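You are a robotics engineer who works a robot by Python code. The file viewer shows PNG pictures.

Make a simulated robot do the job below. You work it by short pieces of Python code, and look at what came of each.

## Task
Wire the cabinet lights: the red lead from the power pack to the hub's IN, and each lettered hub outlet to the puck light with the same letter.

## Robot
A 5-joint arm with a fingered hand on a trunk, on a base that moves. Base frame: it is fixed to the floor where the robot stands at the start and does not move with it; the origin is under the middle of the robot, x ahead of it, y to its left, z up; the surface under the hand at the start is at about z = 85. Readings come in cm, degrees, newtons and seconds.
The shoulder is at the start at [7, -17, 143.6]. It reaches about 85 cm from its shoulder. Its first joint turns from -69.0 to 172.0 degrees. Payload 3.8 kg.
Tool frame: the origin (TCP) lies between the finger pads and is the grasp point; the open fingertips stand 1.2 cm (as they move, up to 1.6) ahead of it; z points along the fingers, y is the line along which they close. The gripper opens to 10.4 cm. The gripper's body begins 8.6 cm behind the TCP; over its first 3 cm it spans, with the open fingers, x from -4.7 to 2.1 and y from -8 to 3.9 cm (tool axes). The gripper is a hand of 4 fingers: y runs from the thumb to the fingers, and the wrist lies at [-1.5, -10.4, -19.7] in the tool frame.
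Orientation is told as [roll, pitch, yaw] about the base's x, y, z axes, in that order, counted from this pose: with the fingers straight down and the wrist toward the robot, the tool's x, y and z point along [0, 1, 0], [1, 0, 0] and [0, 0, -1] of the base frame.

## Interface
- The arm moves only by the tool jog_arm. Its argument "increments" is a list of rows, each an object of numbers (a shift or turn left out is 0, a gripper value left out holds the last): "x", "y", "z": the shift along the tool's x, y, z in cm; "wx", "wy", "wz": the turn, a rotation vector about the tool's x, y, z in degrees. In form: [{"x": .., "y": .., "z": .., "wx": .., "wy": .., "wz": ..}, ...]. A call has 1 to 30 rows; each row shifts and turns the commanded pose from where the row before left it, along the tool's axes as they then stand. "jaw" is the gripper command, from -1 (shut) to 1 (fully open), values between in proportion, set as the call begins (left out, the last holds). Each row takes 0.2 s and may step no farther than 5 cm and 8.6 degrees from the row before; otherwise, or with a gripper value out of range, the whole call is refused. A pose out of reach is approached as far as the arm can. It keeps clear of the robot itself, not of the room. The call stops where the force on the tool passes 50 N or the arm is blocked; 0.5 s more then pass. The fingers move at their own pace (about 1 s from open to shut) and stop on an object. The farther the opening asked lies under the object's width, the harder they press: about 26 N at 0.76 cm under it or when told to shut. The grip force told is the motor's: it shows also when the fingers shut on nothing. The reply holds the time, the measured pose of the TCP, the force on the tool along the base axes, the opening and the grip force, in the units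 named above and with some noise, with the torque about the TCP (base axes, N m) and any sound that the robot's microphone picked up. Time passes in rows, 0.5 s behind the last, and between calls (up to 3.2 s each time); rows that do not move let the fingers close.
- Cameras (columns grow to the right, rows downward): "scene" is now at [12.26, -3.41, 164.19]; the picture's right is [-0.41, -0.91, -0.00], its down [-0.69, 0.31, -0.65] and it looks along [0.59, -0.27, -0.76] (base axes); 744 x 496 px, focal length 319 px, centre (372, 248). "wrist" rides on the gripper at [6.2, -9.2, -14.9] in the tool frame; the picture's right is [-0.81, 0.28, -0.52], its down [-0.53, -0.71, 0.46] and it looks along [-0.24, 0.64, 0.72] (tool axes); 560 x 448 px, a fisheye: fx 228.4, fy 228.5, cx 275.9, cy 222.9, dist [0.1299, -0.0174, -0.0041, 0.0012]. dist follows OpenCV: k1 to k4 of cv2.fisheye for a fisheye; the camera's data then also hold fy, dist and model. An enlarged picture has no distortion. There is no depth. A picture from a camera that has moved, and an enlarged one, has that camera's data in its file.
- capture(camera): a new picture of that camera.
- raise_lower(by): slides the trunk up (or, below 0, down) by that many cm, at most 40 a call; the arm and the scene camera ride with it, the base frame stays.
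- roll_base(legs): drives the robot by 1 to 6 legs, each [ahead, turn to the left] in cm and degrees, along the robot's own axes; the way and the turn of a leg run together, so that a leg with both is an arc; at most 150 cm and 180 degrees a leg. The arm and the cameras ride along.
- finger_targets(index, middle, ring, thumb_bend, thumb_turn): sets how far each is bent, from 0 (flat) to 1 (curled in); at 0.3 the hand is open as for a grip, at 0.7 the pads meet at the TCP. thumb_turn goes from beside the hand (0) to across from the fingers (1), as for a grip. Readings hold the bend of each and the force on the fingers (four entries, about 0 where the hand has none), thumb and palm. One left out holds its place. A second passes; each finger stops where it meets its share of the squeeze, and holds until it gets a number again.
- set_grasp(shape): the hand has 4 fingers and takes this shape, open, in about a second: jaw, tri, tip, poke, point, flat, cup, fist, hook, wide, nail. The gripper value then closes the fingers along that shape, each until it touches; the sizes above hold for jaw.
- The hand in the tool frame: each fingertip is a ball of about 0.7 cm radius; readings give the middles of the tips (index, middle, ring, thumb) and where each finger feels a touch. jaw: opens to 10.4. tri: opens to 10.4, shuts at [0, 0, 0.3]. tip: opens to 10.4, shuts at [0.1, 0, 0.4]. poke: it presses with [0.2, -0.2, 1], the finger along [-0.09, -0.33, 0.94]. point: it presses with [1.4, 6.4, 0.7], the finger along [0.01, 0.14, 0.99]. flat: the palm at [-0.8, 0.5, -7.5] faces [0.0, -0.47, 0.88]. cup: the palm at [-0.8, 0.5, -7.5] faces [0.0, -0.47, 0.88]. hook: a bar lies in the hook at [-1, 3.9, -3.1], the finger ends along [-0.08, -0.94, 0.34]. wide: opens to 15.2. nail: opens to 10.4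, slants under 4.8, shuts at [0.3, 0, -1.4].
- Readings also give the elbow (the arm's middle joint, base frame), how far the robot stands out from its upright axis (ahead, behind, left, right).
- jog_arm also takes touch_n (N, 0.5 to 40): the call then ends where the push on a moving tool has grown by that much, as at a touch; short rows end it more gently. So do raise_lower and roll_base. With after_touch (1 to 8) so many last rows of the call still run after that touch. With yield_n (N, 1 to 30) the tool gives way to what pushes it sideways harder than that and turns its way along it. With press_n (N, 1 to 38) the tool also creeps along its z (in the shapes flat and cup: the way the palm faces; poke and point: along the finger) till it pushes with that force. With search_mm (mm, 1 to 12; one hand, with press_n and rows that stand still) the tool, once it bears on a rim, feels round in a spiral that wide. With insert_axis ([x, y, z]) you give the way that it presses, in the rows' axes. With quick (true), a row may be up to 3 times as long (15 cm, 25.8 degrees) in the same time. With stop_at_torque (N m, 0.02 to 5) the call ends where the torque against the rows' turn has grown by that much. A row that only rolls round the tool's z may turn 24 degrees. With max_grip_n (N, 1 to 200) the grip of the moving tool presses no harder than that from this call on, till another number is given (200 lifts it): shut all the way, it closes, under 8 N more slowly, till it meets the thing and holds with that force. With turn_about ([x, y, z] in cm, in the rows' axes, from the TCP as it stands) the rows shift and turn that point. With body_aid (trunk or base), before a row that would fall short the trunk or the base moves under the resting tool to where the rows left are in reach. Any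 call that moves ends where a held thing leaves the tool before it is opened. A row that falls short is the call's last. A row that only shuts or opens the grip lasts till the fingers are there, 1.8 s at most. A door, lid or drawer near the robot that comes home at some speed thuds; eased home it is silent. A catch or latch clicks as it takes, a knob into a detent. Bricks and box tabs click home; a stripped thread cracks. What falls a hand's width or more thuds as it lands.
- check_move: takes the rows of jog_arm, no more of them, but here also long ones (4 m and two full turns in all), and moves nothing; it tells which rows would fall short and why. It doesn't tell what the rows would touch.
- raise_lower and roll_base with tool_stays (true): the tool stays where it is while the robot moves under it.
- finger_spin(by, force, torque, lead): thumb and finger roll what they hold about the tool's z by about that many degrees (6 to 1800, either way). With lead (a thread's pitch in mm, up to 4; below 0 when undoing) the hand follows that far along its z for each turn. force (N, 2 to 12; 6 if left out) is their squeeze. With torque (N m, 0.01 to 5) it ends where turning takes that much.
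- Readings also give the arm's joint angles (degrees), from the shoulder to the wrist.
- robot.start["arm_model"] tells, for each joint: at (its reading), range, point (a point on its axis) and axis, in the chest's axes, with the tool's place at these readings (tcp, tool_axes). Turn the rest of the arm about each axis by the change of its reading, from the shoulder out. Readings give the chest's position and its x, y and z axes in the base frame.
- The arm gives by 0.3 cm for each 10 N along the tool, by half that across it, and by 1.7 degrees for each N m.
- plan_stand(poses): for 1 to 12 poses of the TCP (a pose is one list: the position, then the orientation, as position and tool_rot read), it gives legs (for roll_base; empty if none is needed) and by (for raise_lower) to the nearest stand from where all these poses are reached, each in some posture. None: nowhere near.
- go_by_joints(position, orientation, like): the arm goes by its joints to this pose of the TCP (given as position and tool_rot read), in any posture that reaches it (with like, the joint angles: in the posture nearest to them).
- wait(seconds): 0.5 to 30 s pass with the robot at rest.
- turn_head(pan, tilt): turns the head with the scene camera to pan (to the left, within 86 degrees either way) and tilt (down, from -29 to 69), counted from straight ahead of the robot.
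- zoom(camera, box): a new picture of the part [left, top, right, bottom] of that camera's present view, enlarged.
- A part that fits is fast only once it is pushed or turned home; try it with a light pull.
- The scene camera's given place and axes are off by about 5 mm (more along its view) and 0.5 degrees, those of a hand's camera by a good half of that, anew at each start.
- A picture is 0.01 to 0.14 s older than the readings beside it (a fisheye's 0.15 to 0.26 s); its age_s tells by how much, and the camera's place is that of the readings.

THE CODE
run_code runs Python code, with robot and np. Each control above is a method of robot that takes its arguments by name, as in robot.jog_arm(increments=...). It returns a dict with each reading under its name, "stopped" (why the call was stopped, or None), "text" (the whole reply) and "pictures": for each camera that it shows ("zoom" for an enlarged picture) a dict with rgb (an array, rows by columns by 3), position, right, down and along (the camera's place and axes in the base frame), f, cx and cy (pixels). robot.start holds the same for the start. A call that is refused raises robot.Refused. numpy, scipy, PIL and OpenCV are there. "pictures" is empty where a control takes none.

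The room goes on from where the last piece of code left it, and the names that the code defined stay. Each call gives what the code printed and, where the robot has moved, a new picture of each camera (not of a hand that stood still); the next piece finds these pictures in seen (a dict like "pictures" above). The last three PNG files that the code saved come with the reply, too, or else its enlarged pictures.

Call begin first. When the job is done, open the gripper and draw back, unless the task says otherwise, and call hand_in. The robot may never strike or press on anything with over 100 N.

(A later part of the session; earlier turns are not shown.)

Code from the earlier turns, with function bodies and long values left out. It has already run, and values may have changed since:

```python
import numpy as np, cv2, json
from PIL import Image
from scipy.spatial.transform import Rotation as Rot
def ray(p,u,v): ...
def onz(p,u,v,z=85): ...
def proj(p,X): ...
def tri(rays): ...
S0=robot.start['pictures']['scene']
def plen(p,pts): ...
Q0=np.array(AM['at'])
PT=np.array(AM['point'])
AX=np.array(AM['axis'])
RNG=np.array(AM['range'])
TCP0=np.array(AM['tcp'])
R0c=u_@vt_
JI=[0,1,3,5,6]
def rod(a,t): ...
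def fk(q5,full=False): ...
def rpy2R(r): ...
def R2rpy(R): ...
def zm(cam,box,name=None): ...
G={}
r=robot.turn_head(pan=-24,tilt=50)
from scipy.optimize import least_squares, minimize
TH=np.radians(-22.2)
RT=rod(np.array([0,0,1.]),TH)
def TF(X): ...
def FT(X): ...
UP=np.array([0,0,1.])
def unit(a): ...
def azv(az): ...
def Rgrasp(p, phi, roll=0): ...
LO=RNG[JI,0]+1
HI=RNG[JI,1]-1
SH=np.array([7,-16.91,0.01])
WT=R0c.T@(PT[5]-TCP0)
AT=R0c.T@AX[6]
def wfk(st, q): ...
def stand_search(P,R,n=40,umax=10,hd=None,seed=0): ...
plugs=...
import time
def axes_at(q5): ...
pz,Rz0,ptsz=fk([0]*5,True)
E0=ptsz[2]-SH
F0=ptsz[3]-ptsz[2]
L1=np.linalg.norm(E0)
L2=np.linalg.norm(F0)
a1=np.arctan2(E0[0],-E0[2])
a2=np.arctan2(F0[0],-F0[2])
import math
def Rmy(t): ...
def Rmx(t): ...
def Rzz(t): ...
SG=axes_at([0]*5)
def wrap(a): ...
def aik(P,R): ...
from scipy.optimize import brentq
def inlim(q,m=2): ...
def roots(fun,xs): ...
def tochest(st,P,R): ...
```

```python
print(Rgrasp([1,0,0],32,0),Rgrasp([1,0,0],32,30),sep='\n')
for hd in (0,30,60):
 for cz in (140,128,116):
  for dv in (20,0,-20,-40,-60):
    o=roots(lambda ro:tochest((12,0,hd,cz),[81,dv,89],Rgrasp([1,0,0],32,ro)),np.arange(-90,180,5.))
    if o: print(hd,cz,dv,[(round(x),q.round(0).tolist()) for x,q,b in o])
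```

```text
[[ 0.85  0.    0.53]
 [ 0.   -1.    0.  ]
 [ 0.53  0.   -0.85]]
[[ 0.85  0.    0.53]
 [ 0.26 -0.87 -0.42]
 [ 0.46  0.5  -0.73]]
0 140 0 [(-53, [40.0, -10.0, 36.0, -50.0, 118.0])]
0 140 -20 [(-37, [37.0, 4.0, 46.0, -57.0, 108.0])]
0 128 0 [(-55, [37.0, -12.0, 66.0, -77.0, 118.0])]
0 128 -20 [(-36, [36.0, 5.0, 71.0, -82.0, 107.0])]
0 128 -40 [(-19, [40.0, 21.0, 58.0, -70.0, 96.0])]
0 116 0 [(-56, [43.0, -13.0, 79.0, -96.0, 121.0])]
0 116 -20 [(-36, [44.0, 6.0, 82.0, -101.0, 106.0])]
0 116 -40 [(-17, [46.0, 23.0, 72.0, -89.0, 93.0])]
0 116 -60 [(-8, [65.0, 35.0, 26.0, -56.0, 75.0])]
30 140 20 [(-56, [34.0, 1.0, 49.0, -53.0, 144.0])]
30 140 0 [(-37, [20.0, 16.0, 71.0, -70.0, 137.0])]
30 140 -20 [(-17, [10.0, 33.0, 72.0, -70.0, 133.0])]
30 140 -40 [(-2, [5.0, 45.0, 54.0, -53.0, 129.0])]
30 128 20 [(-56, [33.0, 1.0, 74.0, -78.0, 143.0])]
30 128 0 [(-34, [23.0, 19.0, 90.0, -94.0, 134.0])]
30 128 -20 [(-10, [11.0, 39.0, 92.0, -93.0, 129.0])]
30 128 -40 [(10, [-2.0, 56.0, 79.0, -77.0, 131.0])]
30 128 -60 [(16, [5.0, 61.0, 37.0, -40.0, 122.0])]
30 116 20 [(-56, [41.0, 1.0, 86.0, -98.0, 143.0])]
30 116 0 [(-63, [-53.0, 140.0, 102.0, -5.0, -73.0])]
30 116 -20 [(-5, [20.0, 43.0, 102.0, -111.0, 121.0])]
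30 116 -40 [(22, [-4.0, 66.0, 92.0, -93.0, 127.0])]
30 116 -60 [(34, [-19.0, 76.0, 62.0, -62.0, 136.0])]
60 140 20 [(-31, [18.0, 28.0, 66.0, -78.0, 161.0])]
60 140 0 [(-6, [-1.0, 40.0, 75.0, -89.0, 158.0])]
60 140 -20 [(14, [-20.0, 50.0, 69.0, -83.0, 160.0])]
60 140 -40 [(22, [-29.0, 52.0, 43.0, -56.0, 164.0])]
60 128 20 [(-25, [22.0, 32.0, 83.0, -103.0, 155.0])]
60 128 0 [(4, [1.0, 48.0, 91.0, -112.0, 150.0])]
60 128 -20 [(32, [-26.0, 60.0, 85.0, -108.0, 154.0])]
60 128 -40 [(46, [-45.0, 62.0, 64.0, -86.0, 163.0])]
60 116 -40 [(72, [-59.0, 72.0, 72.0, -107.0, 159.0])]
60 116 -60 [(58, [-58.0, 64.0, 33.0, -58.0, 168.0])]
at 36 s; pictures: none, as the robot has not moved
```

```python
def azs(st,P,phi,roll=0):
    o=roots(lambda az:tochest(st,P,Rgrasp(azv(az),phi,roll)),np.arange(-180,181,10.))
    return o
for hd in (0,30):
  for U in (50,62,74):
    for dv in (10,-10,-30,-50):
      print(hd,U,dv,[[(round(x),b) for x,q,b in azs((10,0,hd,cz),[U,dv,85.7],32)] for cz in (146,136,126,116)])
```

```text
0 50 10 [[], [], [], []]
0 50 -10 [[(57, 0)], [(58, 0)], [(59, 0)], []]
0 50 -30 [[(43, 0)], [(42, 0)], [(36, 0)], [(120, 1)]]
0 50 -50 [[(24, 0)], [(21, 0)], [(-16, 0)], [(103, 1)]]
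0 62 10 [[(77, 0)], [], [], []]
0 62 -10 [[(58, 0)], [(58, 0)], [(59, 0)], [(61, 0)]]
0 62 -30 [[(40, 0)], [(37, 0)], [(32, 0)], [(25, 0), (41, 1)]]
0 62 -50 [[(19, 0)], [(12, 0)], [(0, 0)], [(-11, 0), (51, 1)]]
0 74 10 [[], [(80, 0)], [], []]
0 74 -10 [[(58, 0)], [(58, 0)], [(59, 0)], [(60, 0)]]
0 74 -30 [[(39, 0)], [(37, 0)], [(34, 0)], [(31, 0)]]
0 74 -50 [[], [(17, 0)], [(11, 0)], [(6, 0)]]
30 50 10 [[(86, 0)], [(86, 0)], [(87, 0)], []]
30 50 -10 [[(80, 0)], [(88, 0)], [], []]
30 50 -30 [[(-68, 0), (85, 0)], [(116, 0)], [], []]
30 50 -50 [[], [], [(110, 0)], []]
30 62 10 [[(81, 0)], [(81, 0)], [(79, 0)], [(78, 0)]]
30 62 -10 [[(70, 0)], [(68, 0)], [(61, 0)], [(153, 1)]]
30 62 -30 [[(65, 0)], [(88, 0)], [], []]
30 62 -50 [[], [(64, 0)], [(87, 0)], []]
30 74 10 [[(75, 0)], [(74, 0)], [(72, 0)], [(70, 0)]]
30 74 -10 [[(60, 0)], [(54, 0)], [(45, 0)], [(34, 0), (95, 1)]]
30 74 -30 [[(42, 0)], [(30, 0)], [(-9, 0), (81, 0)], []]
30 74 -50 [[], [(-26, 0)], [(52, 0)], [(-60, 0)]]
at 36 s; pictures: none, as the robot has not moved
```

```python
LAST={'r':r}
def upd(r):
    LAST['r']=r;return r
def cur():
    r=LAST['r'];return TF(r['position']),RT.T@rpy2R(r['tool_rot'])
def curq(): return np.array(LAST['r']['joint angles'])[JI]
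def curst():
    r=LAST['r'];c=TF(r['chest position']);ax=RT.T@np.array(r['chest axes'][0])
    return np.array([c[0],c[1],np.degrees(np.arctan2(ax[1],ax[0])),c[2]])
def rv(w):
    n=np.linalg.norm(w);return np.eye(3) if n<1e-12 else rod(np.array(w,float),n)
def ang(Ra,Rb): return np.degrees(np.linalg.norm(Rot.from_matrix(Ra@Rb.T).as_rotvec()))
def gres(st,P,R,br):
    o=aik(*tochest(st,P,R))
    return None if not o else o[br]
def feas(st,P,R,br,C=None):
    """nearest reachable orientation at P; C compliance matrix (table frame)"""
    C=np.eye(3) if C is None else C
    w=np.zeros(3)
    for it in range(25):
        Rk=rv(w)@R;o=gres(st,P,Rk,br)
        if o is None: return None
        g=o[1];J=np.zeros(3)
        for i in range(3):
            e=np.zeros(3);e[i]=1e-4;o2=gres(st,P,rv(w+e)@R,br)
            if o2 is None: return None
            J[i]=(o2[1]-g)/1e-4
        wn=C@J*(J@w-g)/(J@C@J);dw=wn-w;n=np.linalg.norm(dw)
        if n<1e-4 and abs(g)<0.01: return Rk,o[0]
        w=w+dw*min(1,0.25/n)
    return None
def Cax(a,k=400.): a=unit(a);return np.eye(3)+k*np.outer(a,a)
HS=[([-1.5,-10.4,-19.7],5),([-1.3,-6,-14],4.3),([-1.2,-1.5,-11],3.5),([0.6,2.5,-8.5],1.6),([-3,2.5,-8.5],1.6),([6.6,-10.2,-16.2],2.8),([1,-3.5,-6],2.2),([0.4,3.6,-3.8],1.0),([-2.8,2.8,-3.6],1.0),([-1,2.6,-3.2],1.0)]
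BOX=[((83.3,29.5,85),(89.5,41.6,92.8)),((85,-3.1,85),(89.5,20.7,92.8)),((86,-17.6,85),(89.5,-12.6,92.8)),((86,-32.6,85),(89.5,-27.6,92.8)),((86,-47.6,85),(89.5,-42.6,92.8)),
     ((87.6,-49,94),(89.5,-11,101.2)),((89.2,-57,85),(92,45,109)),((87.8,-57,106),(92.5,45,109.5)),((32.5,-71,80),(98,58,85)),((98,-300,0),(120,300,300)),((32,58,70),(98,300,80)),((50,68,80),(98,300,100))]
BLO=np.array([b[0] for b in BOX]);BHI=np.array([b[1] for b in BOX])
def dbox(X,skip=()):
    d=np.linalg.norm(np.maximum(np.maximum(BLO-X,X-BHI),0),axis=1)
    for s in skip: d[s]=99
    return d.min(),int(d.argmin())
def clear(st,q):
    P,R,pts=wfk(st,q);a=[];h=[]
    for t in np.linspace(0,1,5):
        a.append(dbox(pts[1]+t*(pts[2]-pts[1]))[0]-7);a.append(dbox(pts[2]+t*(pts[3]-pts[2]))[0]-6+t)
    for c,rr in HS: h.append(dbox(P+R@np.array(c))[0]-rr)
    return min(a),min(h)
def qmargin(q): return min((q-RNG[JI,0]).min(),(RNG[JI,1]-q).min())
print(curst(),cur(),wfk(curst(),curq())[:2],clear(curst(),curq()))
for st in [(0,0,22.2,cz) for cz in (140,130,120)]+[(9,4,22.2,cz) for cz in (140,130,120)]+[(9,4,0,cz) for cz in (140,130,120)]:
    print(st)
    for P in ([75.8,-12.2,86],[65,0,86],[60,-20,86],[62,15,86]):
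        print('   ',P,[(round(x),b,round(qmargin(q))) for x,q,b in azs(st,P,180)],' tilted',[(round(x),b,round(qmargin(q))) for x,q,b in azs(st,P,32)])
```

```text
[  0.17  -0.13  22.2  143.58] (array([ 62.05, -44.16, 107.95]), array([[-0.38,  0.93,  0.  ],
       [ 0.93,  0.38,  0.  ],
       [ 0.  ,  0.  , -1.  ]])) (array([ 62.21, -44.07, 107.97]), array([[-0.38,  0.93, -0.  ],
       [ 0.93,  0.38,  0.  ],
       [ 0.  , -0.  , -1.  ]])) (np.float64(34.15473827973288), np.float64(21.034936409116764))
(0, 0, 22.2, 140)
    [75.8, -12.2, 86] []  tilted [(51, 0, 36)]
    [65, 0, 86] []  tilted [(66, 0, 33)]
    [60, -20, 86] []  tilted [(49, 0, 54)]
    [62, 15, 86] []  tilted [(81, 0, 20)]
(0, 0, 22.2, 130)
    [75.8, -12.2, 86] []  tilted [(47, 0, 46)]
    [65, 0, 86] []  tilted [(63, 0, 35)]
    [60, -20, 86] []  tilted [(40, 0, 39)]
    [62, 15, 86] []  tilted [(82, 0, 19)]
(0, 0, 22.2, 120)
    [75.8, -12.2, 86] []  tilted [(42, 0, 45)]
    [65, 0, 86] []  tilted [(61, 0, 37)]
    [60, -20, 86] []  tilted [(26, 0, 25)]
    [62, 15, 86] []  tilted [(82, 0, 19)]
(9, 4, 22.2, 140)
    [75.8, -12.2, 86] []  tilted [(49, 0, 48)]
    [65, 0, 86] []  tilted [(66, 0, 37)]
    [60, -20, 86] []  tilted [(58, 0, 38)]
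    [62, 15, 86] []  tilted [(81, 0, 19)]
(9, 4, 22.2, 130)
    [75.8, -12.2, 86] []  tilted [(43, 0, 52)]
    [65, 0, 86] []  tilted [(63, 0, 32)]
    [60, -20, 86] []  tilted [(84, 0, 22)]
    [62, 15, 86] []  tilted [(81, 0, 18)]
(9, 4, 22.2, 120)
    [75.8, -12.2, 86] []  tilted [(35, 0, 33), (54, 1, 3)]
    [65, 0, 86] []  tilted [(58, 0, 17)]
    [60, -20, 86] []  tilted [(15, 0, 10)]
    [62, 15, 86] []  tilted [(83, 0, 18)]
(9, 4, 0, 140)
    [75.8, -12.2, 86] []  tilted [(52, 0, 25)]
    [65, 0, 86] []  tilted [(65, 0, 14)]
    [60, -20, 86] []  tilted [(44, 0, 35)]
    [62, 15, 86] []  tilted []
(9, 4, 0, 130)
    [75.8, -12.2, 86] []  tilted [(52, 0, 26)]
    [65, 0, 86] []  tilted [(67, 0, 12)]
    [60, -20, 86] []  tilted [(42, 0, 33)]
    [62, 15, 86] []  tilted []
(9, 4, 0, 120)
    [75.8, -12.2, 86] []  tilted [(51, 0, 26)]
    [65, 0, 86] []  tilted [(69, 0, 10)]
    [60, -20, 86] []  tilted [(38, 0, 18)]
    [62, 15, 86] []  tilted []
at 36 s; pictures: none, as the robot has not moved
```

```python
def azrange(st,P,phi,tol=5):
    out={0:[],1:[]}
    for az in range(-180,180,5):
        for q,res,br in aik(*tochest(st,P,Rgrasp(azv(az),phi))):
            if abs(res)<tol and inlim(q,4) and clear(st,q)[0]>3: out[br].append(az)
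    s=''
    for br in out:
        a=out[br]
        if a:
            g=np.split(np.array(a),np.where(np.diff(a)>5)[0]+1)
            s+=f' b{br}:'+','.join(f'{x[0]}..{x[-1]}' for x in g)
    return s
for st in [(8,4,hd,cz) for hd in (22,45,70) for cz in (143,130,118)]:
    print(st)
    for P in ([75.8,-12.2,86],[60,-10,86],[60,-30,86],[62,15,86]):
        print('   ',P,'| down',azrange(st,P,0),'| tilt',azrange(st,P,32))
```

```text
(8, 4, 22, 143)
    [75.8, -12.2, 86] | down  b0:70..80 | tilt  b0:45..55
    [60, -10, 86] | down  b0:-65..-55,80..90 | tilt  b0:60..65
    [60, -30, 86] | down  b0:-50..55 | tilt  b0:45..60
    [62, 15, 86] | down  b0:115..125 | tilt  b0:75..85
(8, 4, 22, 130)
    [75.8, -12.2, 86] | down  b0:65..70 | tilt  b0:40..45
    [60, -10, 86] | down  b0:70..80 | tilt  b0:50..60
    [60, -30, 86] | down  b1:135..135 | tilt  b0:-5..30,90..90
    [62, 15, 86] | down  b0:120..125 | tilt  b0:80..85
(8, 4, 22, 118)
    [75.8, -12.2, 86] | down  b1:100..115 | tilt  b1:55..60
    [60, -10, 86] | down  b1:-180..-130,165..175 | tilt  b0:45..45 b1:50..50,65..65,120..125
    [60, -30, 86] | down  | tilt  b1:135..135
    [62, 15, 86] | down  | tilt 
(8, 4, 45, 143)
    [75.8, -12.2, 86] | down  b0:0..55 | tilt  b0:45..65
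    [60, -10, 86] | down  b0:5..120 | tilt  b0:90..100
    [60, -30, 86] | down  b0:50..70,115..130 | tilt  b0:85..90
    [62, 15, 86] | down  b0:-35..-35,110..115 | tilt  b0:80..90
(8, 4, 45, 130)
    [75.8, -12.2, 86] | down  b1:95..115 | tilt  b0:-20..15,40..60,90..95
    [60, -10, 86] | down  | tilt  b0:145..145
    [60, -30, 86] | down  | tilt  b0:125..125
    [62, 15, 86] | down  b0:100..105 | tilt  b0:75..85
(8, 4, 45, 118)
    [75.8, -12.2, 86] | down  b1:-170..-170 | tilt 
    [60, -10, 86] | down  | tilt 
    [60, -30, 86] | down  | tilt 
    [62, 15, 86] | down  b1:130..175 | tilt  b1:75..80
(8, 4, 70, 143)
    [75.8, -12.2, 86] | down  b0:80..125 | tilt  b0:85..85
    [60, -10, 86] | down  b0:-180..-180,55..65,170..175 | tilt  b0:125..130
    [60, -30, 86] | down  b1:125..125 | tilt 
    [62, 15, 86] | down  b0:25..135 | tilt  b0:-45..-40,110..120
(8, 4, 70, 130)
    [75.8, -12.2, 86] | down  b0:170..170 | tilt 
    [60, -10, 86] | down  | tilt 
    [60, -30, 86] | down  | tilt  b1:80..100
    [62, 15, 86] | down  | tilt  b0:165..165
(8, 4, 70, 118)
    [75.8, -12.2, 86] | down  | tilt 
    [60, -10, 86] | down  | tilt 
    [60, -30, 86] | down  | tilt 
    [62, 15, 86] | down  | tilt
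at 36 s; pictures: none, as the robot has not moved
```

```python
print('base corner',[onz(S0,*q,z).round(1) for q in [(378,466),(400,475),(325,494)] for z in (15,30)])
def vR(kind,t):
    c,s=np.cos(t),np.sin(t);o=np.ones_like(t);z=np.zeros_like(t)
    M={'my':[[c,z,-s],[z,o,z],[s,z,c]],'mx':[[o,z,z],[z,c,s],[z,-s,c]],'z':[[c,-s,z],[s,c,z],[z,z,o]]}[kind]
    return np.moveaxis(np.array(M),-1,0)
def vaik(ST,P,R,br):
    Rz=vR('z',np.radians(ST[:,2]));RzT=Rz.transpose(0,2,1)
    d=np.einsum('nij,nj->ni',RzT,(np.array(P)+R@WT)-ST[:,[0,1,3]])-SH
    c=((d*d).sum(1)-L1*L1-L2*L2)/(2*L1*L2);ok=np.abs(c)<1
    q4=np.arccos(np.clip(c,-1,1))+a1-a2
    e=E0+vR('my',q4)@F0;s2=d[:,1]/e[:,2];ok&=np.abs(s2)<1
    q2=np.arcsin(np.clip(s2,-1,1));q2=np.pi-q2 if br else q2
    g=np.einsum('nij,nj->ni',vR('mx',q2),e)
    q1=np.arctan2(d[:,2],d[:,0])-np.arctan2(g[:,2],g[:,0])
    M=vR('my',q1)@vR('mx',q2)@vR('my',q4);Rc=RzT@R
    a=np.einsum('nji,nj->ni',M,Rc@AT)
    res=np.degrees(np.arcsin(np.clip(a[:,1],-1,1)));q6=np.arctan2(a[:,0],-a[:,2])
    N=(M@vR('my',q6)).transpose(0,2,1)@Rc@Rz0.T
    q7=-np.arctan2(N[:,1,0]-N[:,0,1],N[:,0,0]+N[:,1,1])
    q=np.degrees(np.stack([q1,q2,q4,q6,q7],1));q[:,0]=(q[:,0]+128)%360-128
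    mg=np.minimum((q-RNG[JI,0]).min(1),(RNG[JI,1]-q).min(1));mg[~ok]=-99
    return q,res,mg
LEGS=np.array([[41,53],[41,65.5],[41,-65]])
def grid(us=np.arange(-16,11,2.),vs=np.arange(-40,60,2.5),hs=np.arange(-10,111,2.5),zs=np.arange(118,145,2.)):
    ST=np.array(np.meshgrid(us,vs,hs,zs,indexing='ij')).reshape(4,-1).T
    return ST[np.linalg.norm(ST[:,None,:2]-LEGS[None],axis=2).min(1)>45]
def search(poses,ST,tol,br=0,mmin=10):
    keep=ST;info=np.zeros((len(ST),0))
    for (P,R),t in zip(poses,tol):
        q,res,mg=vaik(keep,P,R,br);k=(np.abs(res)<t)&(mg>mmin)&(np.abs(q[:,1]-90)>8)&(q[:,2]>20)
        keep=keep[k];info=np.c_[info[k],res[k],mg[k]]
    return keep,info
GR=grid();print(len(GR));t0=time.time()
k,i=search([([75.8,-12.2,86],Rgrasp(azv(102),0)),([79.6,-11.2,86],Rgrasp(azv(102),0))],GR,[2,2]);print(len(k),time.time()-t0)
for paz in (-20,0,20,40):
  for Pp in ([68,-10,86],[66,5,86],[62,-22,86]):
    k2,i2=search([(Pp,Rgrasp(azv(paz+180),0))],k,[6])
    print(paz,Pp,len(k2),k2[np.argsort(-i2[:,1])[:3]].tolist(),np.sort(-i2[:,1])[:3])
```

```text
base corner [array([ 25.7, -12. ,  15. ]), array([ 24.4, -11.2,  30. ]), array([ 19.7, -18.5,  15. ]), array([ 18.9, -17. ,  30. ]), array([26. ,  9.5, 15. ]), array([24.6,  8.2, 30. ])]
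318304
1640 0.989729642868042
-20 [68, -10, 86] 0 [] []
-20 [66, 5, 86] 0 [] []
-20 [62, -22, 86] 0 [] []
0 [68, -10, 86] 0 [] []
0 [66, 5, 86] 0 [] []
0 [62, -22, 86] 0 [] []
20 [68, -10, 86] 0 [] []
20 [66, 5, 86] 0 [] []
20 [62, -22, 86] 0 [] []
40 [68, -10, 86] 0 [] []
40 [66, 5, 86] 0 [] []
40 [62, -22, 86] 0 [] []
at 36 s; pictures: none, as the robot has not moved
```

```python
for paz in (-90,-75,-60,-45,-30,-15,0,30,60,90,120,150,180,195,210):
    s=f'{paz}: '
    for nm,R in (('tilt',Rgrasp(azv(paz),32)),('down-x',Rgrasp(azv(paz+180),0))):
      for br in (0,1):
        k,i=search([([64,-5,86],R)],GR[::3],[1.5],br,6)
        s+=f' | {nm}{br} {len(k)}'
        if len(k): j=np.argmax(i[:,1]);s+=f' {k[j].tolist()} m{i[j,1]:.0f}'
    print(s)
```

```text
-90:  | tilt0 0 | tilt1 0 | down-x0 2295 [-4.0, -20.0, 62.5, 144.0] m56 | down-x1 111 [-4.0, 35.0, 80.0, 118.0] m19
-75:  | tilt0 4 [8.0, 10.0, 42.5, 142.0] m8 | tilt1 0 | down-x0 2177 [6.0, -35.0, 80.0, 144.0] m59 | down-x1 316 [-4.0, 35.0, 72.5, 118.0] m24
-60:  | tilt0 11 [-6.0, 37.5, 42.5, 118.0] m16 | tilt1 0 | down-x0 1517 [8.0, -32.5, 65.0, 144.0] m46 | down-x1 386 [-4.0, 27.5, 80.0, 118.0] m23
-45:  | tilt0 81 [-4.0, 47.5, 32.5, 120.0] m29 | tilt1 0 | down-x0 698 [-6.0, -7.5, 90.0, 144.0] m27 | down-x1 365 [-12.0, 2.5, 100.0, 118.0] m23
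-30:  | tilt0 236 [-4.0, 50.0, 25.0, 122.0] m40 | tilt1 0 | down-x0 320 [-2.0, -30.0, 107.5, 144.0] m27 | down-x1 326 [10.0, 7.5, 22.5, 118.0] m21
-15:  | tilt0 494 [-4.0, 45.0, 22.5, 128.0] m48 | tilt1 0 | down-x0 257 [0.0, -27.5, 107.5, 144.0] m25 | down-x1 237 [-10.0, -12.5, 107.5, 120.0] m22
0:  | tilt0 808 [-4.0, 42.5, 20.0, 130.0] m56 | tilt1 0 | down-x0 186 [4.0, -35.0, 110.0, 142.0] m21 | down-x1 117 [10.0, -12.5, 45.0, 120.0] m18
30:  | tilt0 1987 [-8.0, 20.0, 30.0, 134.0] m64 | tilt1 95 [-4.0, 47.5, 67.5, 118.0] m22 | down-x0 23 [2.0, -27.5, 110.0, 134.0] m10 | down-x1 65 [2.0, -22.5, 62.5, 118.0] m14
60:  | tilt0 3036 [-12.0, -22.5, 62.5, 134.0] m64 | tilt1 168 [-14.0, 25.0, 80.0, 118.0] m26 | down-x0 0 | down-x1 18 [10.0, -22.5, 60.0, 118.0] m11
90:  | tilt0 1770 [0.0, -35.0, 75.0, 142.0] m61 | tilt1 132 [10.0, 12.5, 17.5, 118.0] m24 | down-x0 0 | down-x1 0
120:  | tilt0 346 [0.0, -22.5, 87.5, 144.0] m37 | tilt1 103 [10.0, -12.5, 42.5, 118.0] m25 | down-x0 13 [8.0, 20.0, 22.5, 140.0] m13 | down-x1 0
150:  | tilt0 148 [4.0, -32.5, 102.5, 138.0] m29 | tilt1 17 [4.0, -30.0, 67.5, 118.0] m23 | down-x0 89 [6.0, 22.5, 30.0, 144.0] m25 | down-x1 0
180:  | tilt0 16 [8.0, -30.0, 107.5, 132.0] m15 | tilt1 8 [8.0, -5.0, 50.0, 118.0] m11 | down-x0 361 [0.0, 30.0, 30.0, 140.0] m39 | down-x1 0
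195:  | tilt0 7 [8.0, -32.5, 110.0, 126.0] m11 | tilt1 10 [10.0, -20.0, 65.0, 118.0] m11 | down-x0 577 [0.0, 32.5, 27.5, 140.0] m46 | down-x1 0
210:  | tilt0 0 | tilt1 1 [10.0, -30.0, 82.5, 118.0] m9 | down-x0 847 [2.0, 27.5, 30.0, 144.0] m53 | down-x1 0
at 36 s; pictures: none, as the robot has not moved
```

```python
def best_at(u,v,P,R,tol=1.5,hs=np.arange(-20,116,1.5),zs=np.arange(118,143,2.),br=0):
    ST=np.array(np.meshgrid([u],[v],hs,zs,indexing='ij')).reshape(4,-1).T
    k,i=search([(P,R)],ST,[tol],br,5)
    if not len(k): return None
    j=np.argmax(i[:,1]);return (float(k[j,2]),float(k[j,3]),round(i[j,1]))
for (u,v) in [(6,0),(6,10),(6,20),(0,10),(0,20)]:
    print((u,v),'pick2',best_at(u,v,[75.8,-12.2,86],Rgrasp(azv(102),-38)),'pick1',best_at(u,v,[79.6,-11.2,86],Rgrasp(azv(102),-38)),
      'OUT',[(ro,best_at(u,v,[82,35.5,89],Rgrasp(azv(0),32,ro))) for ro in (-20,-40)],'IN',[(ro,best_at(u,v,[83.5,17.8,89],Rgrasp(azv(0),32,ro))) for ro in (-20,-40)])
    for paz in (0,15,30):
        s=''
        for Pp in ([60,-10],[68,-10],[60,5],[68,5],[60,25],[68,25],[50,35]):
            a=best_at(u,v,Pp+[86],Rgrasp(azv(paz+180),-38),4);b=best_at(u,v,Pp+[86],Rgrasp(azv(paz),32))
            if a and b: s+=f' {Pp}:{a}{b}'
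        print('    ',paz,s)
```

```text
(6, 0) pick2 (56.5, 136.0, 49) pick1 (58.0, 136.0, 55) OUT [(-20, (82.0, 122.0, 19)), (-40, (64.0, 118.0, 19))] IN [(-20, (62.5, 130.0, 24)), (-40, (43.0, 126.0, 29))]
     0  [68, -10]:(52.0, 142.0, 32)(52.0, 132.0, 13) [68, 5]:(61.0, 142.0, 37)(67.0, 134.0, 7)
     15  [60, -10]:(52.0, 142.0, 21)(50.5, 128.0, 10) [68, -10]:(59.5, 142.0, 26)(49.0, 130.0, 21) [68, 5]:(65.5, 142.0, 32)(65.5, 132.0, 13) [68, 25]:(80.5, 142.0, 42)(85.0, 134.0, 9)
     30  [60, -10]:(59.5, 142.0, 17)(43.0, 124.0, 12) [68, -10]:(74.5, 142.0, 25)(43.0, 128.0, 31) [60, 5]:(67.0, 142.0, 21)(98.5, 142.0, 8) [68, 5]:(73.0, 142.0, 26)(62.5, 130.0, 21) [60, 25]:(82.0, 142.0, 32)(88.0, 134.0, 7) [68, 25]:(86.5, 142.0, 35)(82.0, 132.0, 17)
(6, 10) pick2 (44.5, 134.0, 54) pick1 (47.5, 136.0, 61) OUT [(-20, (70.0, 128.0, 20)), (-40, (52.0, 122.0, 23))] IN [(-20, (53.5, 132.0, 28)), (-40, (32.5, 130.0, 37))]
     0  [60, -10]:(41.5, 142.0, 25)(38.5, 128.0, 10) [68, -10]:(50.5, 142.0, 29)(41.5, 132.0, 20) [68, 5]:(55.0, 142.0, 33)(58.0, 134.0, 10)
     15  [60, -10]:(49.0, 142.0, 20)(35.5, 126.0, 19) [68, -10]:(56.5, 140.0, 25)(37.0, 130.0, 31) [60, 5]:(55.0, 142.0, 22)(56.5, 128.0, 7) [68, 5]:(61.0, 142.0, 27)(55.0, 130.0, 17) [68, 25]:(73.0, 142.0, 35)(76.0, 134.0, 10)
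     30  [60, -10]:(73.0, 142.0, 19)(31.0, 126.0, 19) [68, -10]:(67.0, 136.0, 21)(32.5, 130.0, 39) [60, 5]:(61.0, 142.0, 18)(50.5, 124.0, 11) [68, 5]:(70.0, 142.0, 25)(49.0, 128.0, 27) [60, 25]:(71.5, 140.0, 26)(77.5, 130.0, 7) [68, 25]:(79.0, 142.0, 30)(73.0, 130.0, 17)
(6, 20) pick2 (31.0, 134.0, 67) pick1 (29.5, 130.0, 64) OUT [(-20, (59.5, 130.0, 23)), (-40, (40.0, 128.0, 30))] IN [(-20, (44.5, 134.0, 34)), (-40, (22.0, 134.0, 35))]
     0  [60, -10]:(41.5, 142.0, 24)(26.5, 128.0, 22) [68, -10]:(52.0, 140.0, 30)(29.5, 130.0, 30) [60, 5]:(43.0, 142.0, 26)(47.5, 130.0, 6) [68, 5]:(50.5, 142.0, 31)(47.5, 132.0, 15) [68, 25]:(61.0, 142.0, 37)(67.0, 134.0, 7)
     15  [60, -10]:(49.0, 140.0, 21)(23.5, 128.0, 29) [68, -10]:(50.5, 134.0, 24)(25.0, 130.0, 43) [60, 5]:(50.5, 142.0, 20)(41.5, 126.0, 15) [68, 5]:(59.5, 142.0, 26)(43.0, 130.0, 26) [68, 25]:(65.5, 142.0, 32)(65.5, 132.0, 13)
     30  [60, -10]:(46.0, 134.0, 13)(10.0, 130.0, 36) [68, -10]:(44.5, 126.0, 15)(22.0, 136.0, 57) [60, 5]:(59.5, 142.0, 16)(40.0, 126.0, 15) [68, 5]:(62.5, 138.0, 21)(40.0, 130.0, 34) [60, 25]:(67.0, 142.0, 21)(98.5, 142.0, 8) [68, 25]:(73.0, 142.0, 26)(62.5, 130.0, 21) [50, 35]:(71.5, 142.0, 23)(110.5, 142.0, 12)
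(0, 10) pick2 (43.0, 132.0, 61) pick1 (41.5, 128.0, 58) OUT [(-20, (74.5, 122.0, 27)), (-40, (53.5, 118.0, 29))] IN [(-20, (56.5, 128.0, 34)), (-40, (34.0, 122.0, 39))]
     0  [60, -10]:(47.5, 142.0, 29)(41.5, 132.0, 18) [68, -10]:(56.5, 140.0, 34)(43.0, 132.0, 26) [60, 5]:(53.5, 142.0, 32)(56.5, 132.0, 7) [68, 5]:(61.0, 142.0, 36)(56.5, 132.0, 16) [68, 25]:(73.0, 142.0, 44)(74.5, 132.0, 10)
     15  [60, -10]:(58.0, 142.0, 25)(35.5, 128.0, 27) [68, -10]:(56.5, 134.0, 25)(37.0, 130.0, 37) [60, 5]:(59.5, 142.0, 26)(55.0, 130.0, 15) [68, 5]:(70.0, 142.0, 32)(53.5, 130.0, 24) [60, 25]:(71.5, 142.0, 35)(77.5, 134.0, 7) [68, 25]:(79.0, 142.0, 37)(73.0, 132.0, 17)
     30  [60, -10]:(67.0, 138.0, 21)(34.0, 130.0, 35) [68, -10]:(56.5, 128.0, 20)(32.5, 132.0, 53) [60, 5]:(67.0, 142.0, 22)(50.5, 128.0, 25) [68, 5]:(76.0, 138.0, 25)(49.0, 130.0, 36) [60, 25]:(77.5, 142.0, 29)(74.5, 132.0, 16) [68, 25]:(83.5, 140.0, 32)(71.5, 132.0, 25)
(0, 20) pick2 (25.0, 126.0, 61) pick1 (25.0, 120.0, 56) OUT [(-20, (62.5, 126.0, 29)), (-40, (40.0, 122.0, 35))] IN [(-20, (46.0, 130.0, 41)), (-40, (22.0, 118.0, 37))]
     0  [60, -10]:(46.0, 140.0, 29)(29.5, 130.0, 28) [68, -10]:(52.0, 134.0, 28)(32.5, 130.0, 35) [60, 5]:(49.0, 142.0, 29)(47.5, 132.0, 13) [68, 5]:(59.5, 142.0, 35)(47.5, 132.0, 22) [68, 25]:(65.5, 142.0, 40)(67.0, 134.0, 12)
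     15  [60, -10]:(52.0, 136.0, 23)(25.0, 130.0, 42) [68, -10]:(47.5, 126.0, 25)(28.0, 132.0, 51) [60, 5]:(56.5, 142.0, 24)(41.5, 128.0, 22) [68, 5]:(62.5, 138.0, 30)(43.0, 130.0, 32) [60, 25]:(64.0, 142.0, 31)(67.0, 132.0, 10) [68, 25]:(73.0, 142.0, 33)(64.0, 132.0, 21)
     30  [60, -10]:(56.5, 130.0, 18)(16.0, 134.0, 52) [60, 5]:(64.0, 140.0, 21)(38.5, 128.0, 29) [68, 5]:(62.5, 132.0, 23)(38.5, 130.0, 45) [60, 25]:(71.5, 142.0, 24)(62.5, 128.0, 17) [68, 25]:(79.0, 140.0, 30)(59.5, 130.0, 29)
at 36 s; pictures: none, as the robot has not moved
```

```python
def show(r,extra=''):
    P,R=TF(r['position']),RT.T@rpy2R(r['tool_rot'])
    print(extra,'P',P,'F',TF(r.get('mean force',r['ft_force'])).round(1),'open',r['opening'],'grip',r['finger_force'],'q',np.array(r['joint angles'])[JI].round(0),'stop:',r['stopped'],r.get('sound',''))
def rows_from(poses,P0=None,R0=None):
    if P0 is None: P0,R0=cur()
    rows=[]
    for P,R in poses:
        d=R0.T@(np.array(P)-P0);w=np.degrees(Rot.from_matrix(R0.T@R).as_rotvec())
        rows.append(dict(x=float(d[0]),y=float(d[1]),z=float(d[2]),wx=float(w[0]),wy=float(w[1]),wz=float(w[2])));P0,R0=np.array(P),R
    return rows
def jog(rows,**k):
    return upd(robot.jog_arm(increments=rows,**k))
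def jpath(q1,step=3.0,astep=5.):
    st=curst();q0=curq();q1=np.array(q1,float)
    n=2
    while True:
        qs=[q0+(q1-q0)*t for t in np.linspace(0,1,n+1)];ps=[wfk(st,q)[:2] for q in qs]
        if max(np.linalg.norm(a[0]-b[0]) for a,b in zip(ps,ps[1:]))<step and max(ang(a[1],b[1]) for a,b in zip(ps,ps[1:]))<astep: break
        n=int(n*1.3)+1
    return qs,ps
def movej(q1,cmin=2,dry=False,**k):
    st=curst();qs,ps=jpath(q1)
    cl=np.array([clear(st,q) for q in qs]);zs=[p[0][2] for p in ps]
    print('movej n',len(qs),'clear',cl.min(0),'zmin',round(min(zs),1),'end',ps[-1][0])
    if dry: return
    assert cl.min()>cmin
    off=cur()[0]-ps[0][0];ps=[(p+off,R) for p,R in ps[1:]]
    for i in range(0,len(ps),28):
        r=jog(rows_from(ps[i:i+28]),**k)
        if r['stopped']: break
    show(r);return r
st=(2,20,27,130)
o=feas(st,[75.8,-12.2,86],Rgrasp(azv(102),-38),0);print(o[1],ang(o[0],Rgrasp(azv(102),-38)))
QT=[-8,48,100,-62,70]
print(fk(QT))
movej(QT,dry=True)
qs,ps=jpath(QT)
print(robot.check_move(increments=rows_from(ps[1:],*ps[0])[:30])['text'])
```

```text
[ 17.15  40.68  63.95 -49.58   0.79] 0.05723081089705793
(array([ 46.71, -50.91, -41.67]), array([[ 0.75,  0.63,  0.2 ],
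       [ 0.66, -0.73, -0.18],
       [ 0.03,  0.27, -0.96]]))
movej n 21 clear [26.6  18.76] zmin 101.5 end [ 62.65 -29.62 101.91]
every row is in reach
fingertips at the last pose, as now bent (base frame): [[48.1, -52.6, 102.1], [45.0, -50.4, 106.3], [43.3, -51.2, 106.9], [45.5, -49.6, 101.0]]
at 36 s; pictures: scene, wrist
```

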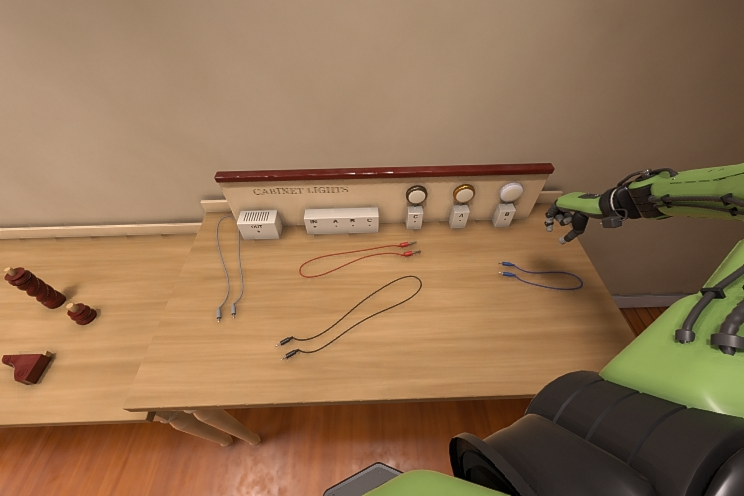

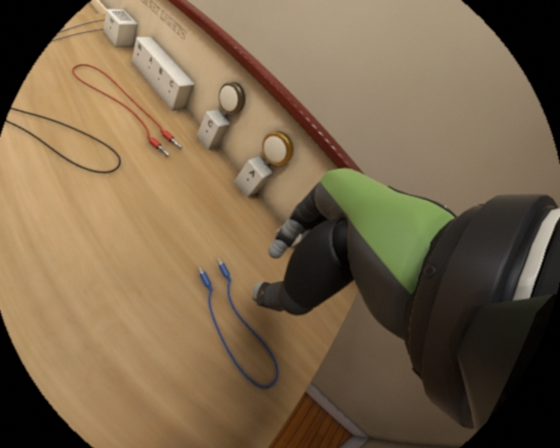

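```python
QT=[-5,42,108,-60,70]
r=movej(QT)
print(wfk(curst(),curq())[0],ang(wfk(curst(),curq())[1],cur()[1]),curst())
print(r['text'])
```

```text
movej n 21 clear [26.56 19.29] zmin 102.1 end [ 63.65 -20.21 105.38]
 P [ 63.45 -20.38 105.3 ] F [-0.1 -0.5 -0.4] open 2.65 grip 0.0 q [ -5.  42. 108. -60.  70.] stop: None 
[ 63.65 -20.27 105.34] 0.07436596952095495 [  0.16  -0.08  22.2  143.58]
t: 40.3
position: [51.05, -42.84, 105.3]
tool_rot: [14.1, -17.5, -46.2]
ft_force: [-0.3, -0.4, -0.4]
torque: [-0.06, 0.01, -0.01]
opening: 2.65
finger_force: 0.0
shape: tip
bend: [0.6, 0.93, 0.95, 0.6, 1.0]
finger forces: [0.0, 0.0, 0.0, 0.1, 0.0, 0.0]
fingertips: [[0.06, 2.02, 0.4], [-0.8, -0.42, -4.72], [-2.53, -0.68, -5.5], [0.05, -2.03, 0.29]]
joint angles: [-5.2, 42.2, 0.0, 107.9, 0.0, -59.6, 70.1]
elbow: [7.61, -39.52, 118.26]
joints allow a turn about the tool's z of: [0.0, 0.0]
trunk travel left (down, up): [-88.8, 5.2]
robot x, y, heading: [0.11, -0.18, -0.1]
stands out: [53.9, 27.2, 30.9, 48.0]
chest position: [0.12, -0.14, 143.58]
chest axes: [[1.0, 0.0, -0.0001], [0.0, 1.0, 0.0], [0.0001, 0.0, 1.0]]
head pan, tilt: [-24.1, 50.0]
at 40 s; pictures: scene, wrist
```

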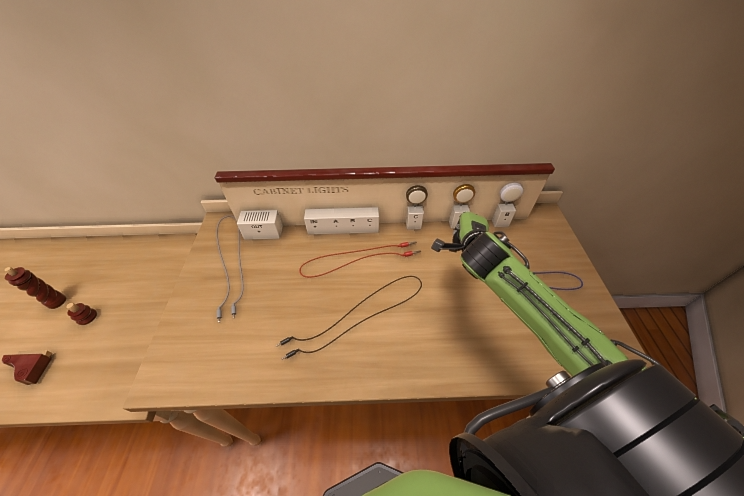

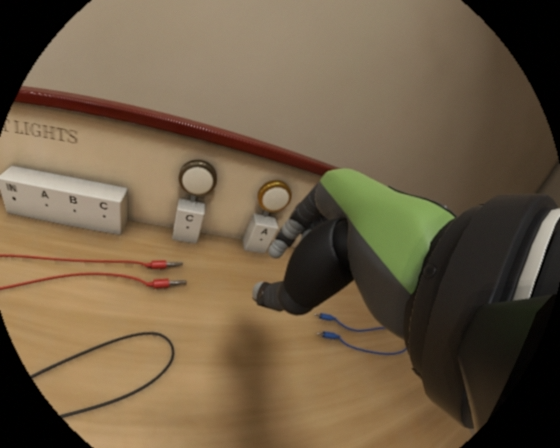

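```python
from scipy import ndimage as ndi
def tcam(p):
    q=dict(p)
    for k in ('position','right','down','along'): q[k]=TF(p[k])
    return q
def cap(cam): return tcam(robot.capture(camera=cam)['pictures'][cam])
def zoomat(cam,X,half,full=None,name=None):
    full=full or cap(cam);u,v=proj(full,X);H,W=full['rgb'].shape[:2];hy=half*H/W if cam=='scene' else half
    if not(3<u<W-3 and 3<v<H-3): return None
    u=min(max(u,half),W-half);v=min(max(v,hy),H-hy)
    p=tcam(robot.zoom(camera=cam,box=[int(round(b)) for b in (u-half,v-hy,u+half,v+hy)])['pictures']['zoom'])
    p['tool']=cur();p['cam']=cam;p['st']=curst()
    if name: Image.fromarray(p['rgb']).save(name)
    return p
HOLE={k:TF(G[k]) for k in ('OUT','IN','hA','hB','hC','pC','pA')};HOLE['pB']=HOLE['pA']+[0,-15,0]
def findhole(p,X,rad=1.0):
    g=p['rgb'].astype(float).mean(2);c=proj(p,X);s=p['f']/np.linalg.norm(X-p['position'])
    H,W=g.shape
    if not(10<c[0]<W-10 and 10<c[1]<H-10): return None
    bg=ndi.grey_closing(ndi.gaussian_filter(g,1),size=int(0.9*s)|1);rt=ndi.gaussian_filter(g,0.7)/np.maximum(bg,1)
    lab,n=ndi.label(rt<0.62);best=None
    for i in range(1,n+1):
        yy,xx=np.nonzero(lab==i);A=len(xx)/s/s
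        if not 0.025<A<0.45: continue
        m=np.array([xx.mean(),yy.mean()]);d=np.linalg.norm(m-c)/s
        if d>rad: continue
        ev=np.linalg.eigvalsh(np.cov(np.array([xx,yy])));fill=len(xx)/(4*np.pi*np.sqrt(max(ev[0]*ev[1],1e-6)))
        if fill<0.9 or ev[1]/max(ev[0],1e-6)>12: continue
        if best is None or d<best[1]: best=(m+0.5,d,A)
    return best
OBS=[];EPOCH=[0]
def survey(cams=('wrist','scene'),names=None,rad=1.0):
    tiles=[]
    for cam in cams:
        full=cap(cam)
        for k in (names or HOLE):
            X=HOLE[k]
            p=zoomat(cam,X,46 if cam=='wrist' else 62,full)
            if p is None: continue
            b=findhole(p,X,rad)
            if b is None: continue
            OBS.append(dict(k=k,cam=cam,uv=b[0],p={a:v for a,v in p.items() if a!='rgb'},ep=EPOCH[0]))
            im=np.pad(p['rgb'],((50,50),(50,50),(0,0)));u,v=b[0].astype(int);t=im[v:v+100,u:u+100].copy();cv2.circle(t,(50,50),1,(0,255,0),-1);cv2.putText(t,cam[0]+k,(2,95),0,0.4,(255,0,0));tiles.append(t)
            o,d=ray(p,*b[0]);Y=o+d*(X[0]-o[0])/d[0]
            print(cam,k,'on face:',Y,'off',(Y-X)[1:],'area %.2f'%b[2])
    while len(tiles)%8: tiles.append(np.zeros((100,100,3),np.uint8))
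    if tiles: Image.fromarray(np.vstack([np.hstack(tiles[i:i+8]) for i in range(0,len(tiles),8)])).save('survey.png')
survey()
ZR=zoomat('wrist',[77,-12,85.6],40,name='red.png')
```

```text
wrist pC on face: [ 86.02 -14.42  88.68] off [ 0.62 -0.34] area 0.18
wrist pA on face: [ 86.09 -29.52  88.36] off [ 0.48 -0.58] area 0.14
scene OUT on face: [83.45 35.5  89.31] off [-0.05  0.12] area 0.35
scene IN on face: [84.98 17.71 89.38] off [-0.05  0.27] area 0.34
scene hA on face: [85.   10.78 89.38] off [-0.05  0.33] area 0.13
scene hB on face: [85.01  5.33 89.42] off [-0.03  0.36] area 0.13
scene hC on face: [85.   -0.11 89.47] off [0.01 0.42] area 0.13
scene pC on face: [ 86.02 -14.99  89.53] off [0.05 0.51] area 0.12
scene pB on face: [ 86.09 -44.82  89.63] off [0.18 0.69] area 0.16
at 40 s; pictures: survey.png, red.png
```

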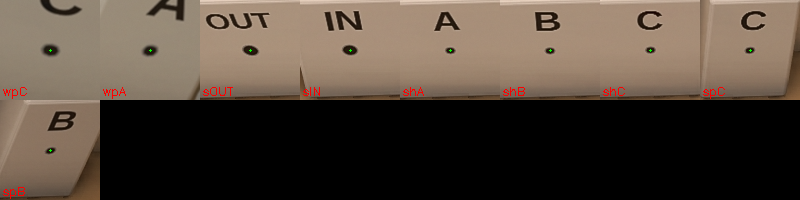

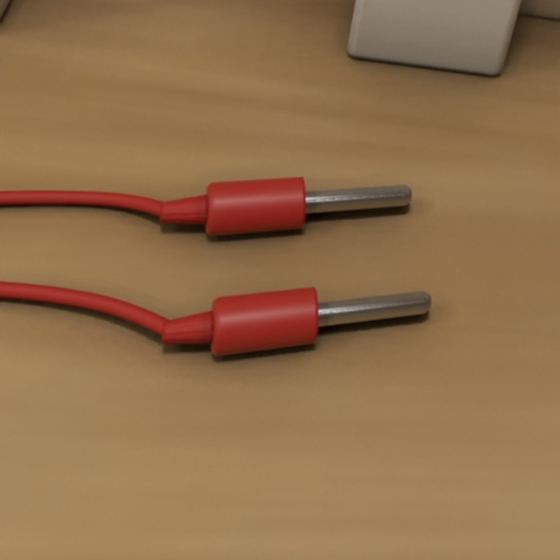

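```python
def trunk(cz,**k):
    d=cz-curst()[3]
    if abs(d)>0.02:
        r=upd(robot.raise_lower(by=float(d),**k));return r
    return LAST['r']
def sweep(legs):
    st=curst();q=curq();m=[99,99]
    for a,t in legs:
        n=int(max(abs(a)/3,abs(t)/3))+1
        for i in range(n):
            st=st.copy();h=np.radians(st[2]+t/n/2);st[0]+=a/n*np.cos(h);st[1]+=a/n*np.sin(h);st[2]+=t/n
            m=np.minimum(m,clear(st,q))
    return m,st
def roll(legs,cmin=2):
    m,st=sweep(legs);print('sweep clear',m,'to',st);assert m.min()>cmin
    r=upd(robot.roll_base(legs=[[float(a),float(t)] for a,t in legs]));EPOCH[0]+=1
    print('now',curst(),r['stopped']);return r
def goto(u,v,hd,back=False):
    st=curst();d=np.array([u,v])-st[:2];h=np.degrees(np.arctan2(d[1],d[0]));L=np.linalg.norm(d)
    if back: h=wrap(h+180);L=-L
    return roll([[0,wrap(h-st[2])],[L,0],[0,wrap(hd-h)]])
def turn(hd,cmin=2): return roll([[0,wrap(hd-curst()[2])]],cmin)
def head(X):
    st=curst();d=Rzz(np.radians(st[2])).T@(np.array(X)-[st[0],st[1],st[3]+21])-[8,0,0]
    pan=np.degrees(np.arctan2(d[1],d[0]));tilt=np.degrees(np.arctan2(-d[2],np.hypot(d[0],d[1])))
    return upd(robot.turn_head(pan=float(np.clip(pan,-85,85)),tilt=float(np.clip(tilt,-28,68))))
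trunk(148)
goto(3,20,28)
head([78,5,86])
survey(rad=1.5)
```

```text
sweep clear [25.89 12.82] to [  3.    20.    28.   148.07]
now [  2.95  19.71  28.77 148.  ] None
wrist IN on face: [84.98 18.14 88.95] off [ 0.39 -0.16] area 0.44
wrist hA on face: [85.   11.23 88.86] off [ 0.4 -0.2] area 0.15
wrist hB on face: [85.01  5.79 88.82] off [ 0.43 -0.24] area 0.14
wrist hC on face: [85.    0.33 88.78] off [ 0.45 -0.27] area 0.13
scene OUT on face: [83.45 35.58 89.36] off [0.04 0.17] area 0.35
scene IN on face: [84.98 17.78 89.45] off [0.03 0.34] area 0.33
scene hA on face: [85.   10.85 89.47] off [0.02 0.41] area 0.12
scene pA on face: [ 86.09 -29.89  89.63] off [0.1  0.69] area 0.12
scene pB on face: [ 86.09 -44.81  89.73] off [0.18 0.79] area 0.13
at 49 s; pictures: scene, wrist, survey.png
```

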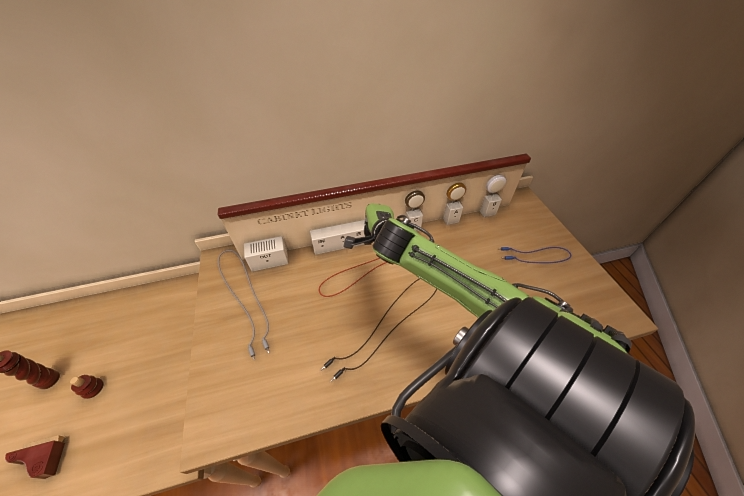

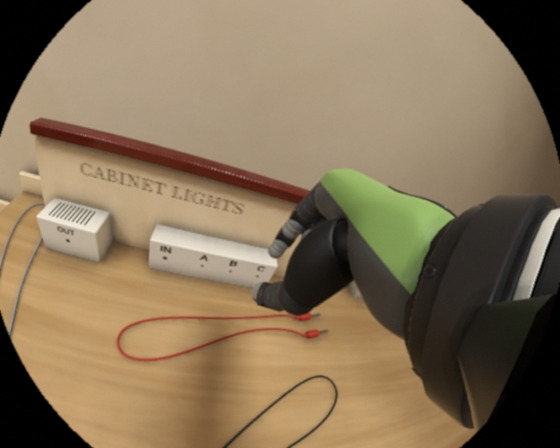

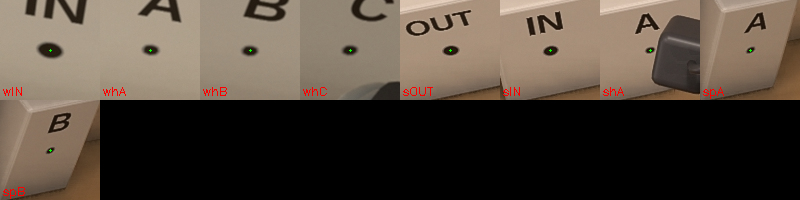

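```python
def movep(P,R,C=None,br=0,cmin=2,dry=False,**k):
    o=feas(curst(),np.array(P,float),R,br,C);assert o is not None and inlim(o[1]),o
    print('dev',round(ang(o[0],R),1),'q',o[1].round(0))
    return movej(o[1],cmin,dry,**k)
def settle(t=0.5): return upd(robot.wait(seconds=t))
trunk(138)
import io,contextlib
for P,az,phi,ro in [([72,8,98],20,45,-20),([72,25,98],20,45,-40),([70,30,97],-20,50,-50),([74,12,97],60,45,-30),([74,-8,97],30,40,-10),([72,-20,97],-10,45,-10),([70,-25,99],40,55,0),([68,0,100],-40,50,-30),([76,-2,96],-10,30,-30)]:
    try:
        r=movep(P,Rgrasp(azv(az),phi,ro))
    except AssertionError as e:
        print('skip',P,e);continue
    if r['stopped']: break
    settle();n=len(OBS)
    with contextlib.redirect_stdout(io.StringIO()): survey(('wrist',),rad=1.2)
    print('   saw',[o['k'] for o in OBS[n:]])
```

```text
dev 2.4 q [  6.  33.  97. -72. 128.]
movej n 16 clear [18.15 11.62] zmin 98.0 end [72.01  7.99 98.01]
 P [72.09  8.06 97.77] F [ 0.3 -0.2 -0.2] open 2.65 grip 0.0 q [  6.  33.  97. -72. 128.] stop: None 
   saw ['IN', 'hA', 'hB', 'hC', 'pC', 'pA']
dev 2.6 q [ 19.  14.  90. -76. 128.]
movej n 9 clear [15.93 10.23] zmin 97.2 end [72.01 24.99 98.  ]
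 P [72.14 25.03 97.92] F [-0.1 -0.9  0.4] open 2.65 grip 0.1 q [ 19.  14.  90. -76. 128.] stop: None 
   saw ['OUT', 'IN', 'hA', 'hB', 'hC']
dev 21.7 q [ 22.   6.  87. -81. 167.]
movej n 12 clear [15.92  9.59] zmin 97.0 end [70.01 30.   97.01]
 P [69.92 29.98 96.9 ] F [-0.8  0.  -0.1] open 2.65 grip 0.0 q [ 22.   6.  88. -82. 167.] stop: None 
   saw ['OUT', 'hA', 'hB']
dev 30.6 q [  7.  30.  91. -56. 104.]
movej n 21 clear [15.51  8.55] zmin 96.3 end [74.01 11.99 97.01]
 P [74.33 11.88 96.9 ] F [-0.5 -0.1  1.7] open 2.65 grip 0.0 q [  8.  30.  90. -55. 104.] stop: None 
   saw ['IN', 'hA', 'hB', 'pC', 'pA']
dev 11.4 q [ -9.  52.  85. -46. 132.]
movej n 9 clear [17.54 10.15] zmin 95.8 end [74.   -8.01 97.01]
 P [74.   -7.94 96.95] F [ 0.5 -0.9 -0.4] open 2.65 grip 0.0 q [ -9.  52.  86. -46. 132.] stop: None 
   saw ['hA', 'hB', 'hC', 'pC', 'pA', 'pB']
dev 4.4 q [ -4.  53.  78. -69. 155.]
movej n 9 clear [19.81 10.94] zmin 96.8 end [ 72.01 -20.01  97.01]
 P [ 71.92 -19.98  96.79] F [-0.1 -0.   0.6] open 2.65 grip 0.0 q [ -4.  53.  78. -68. 156.] stop: None 
   saw ['pC', 'pA', 'pB']
dev 9.1 q [-27.  69.  51.  19. 152.]
movej n 16 clear [18.1  10.14] zmin 96.4 end [ 70.   -25.01  99.01]
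 P [ 69.9  -25.03  98.73] F [0.3 0.9 0. ] open 2.65 grip 0.0 q [-28.  69.  51.  19. 152.] stop: None 
   saw ['hA', 'hB', 'hC', 'pC', 'pA', 'pB']
skip [68, 0, 100] (array([[ 0.31, -0.55,  0.78],
       [-0.79, -0.61, -0.12],
       [ 0.54, -0.58, -0.61]]), array([  11.65,   33.24,   97.49, -105.07,  179.99]))
dev 12.1 q [ 21.  35.  73. -84. 139.]
movej n 21 clear [15.92  7.02] zmin 93.4 end [76.01 -2.01 96.01]
 P [75.83 -1.87 95.84] F [ 0.3  0.3 -0.5] open 2.65 grip 0.0 q [ 20.  35.  74. -84. 139.] stop: None 
   saw ['hA', 'hB', 'hC', 'pC']
at 79 s; pictures: scene, wrist, survey.png
```

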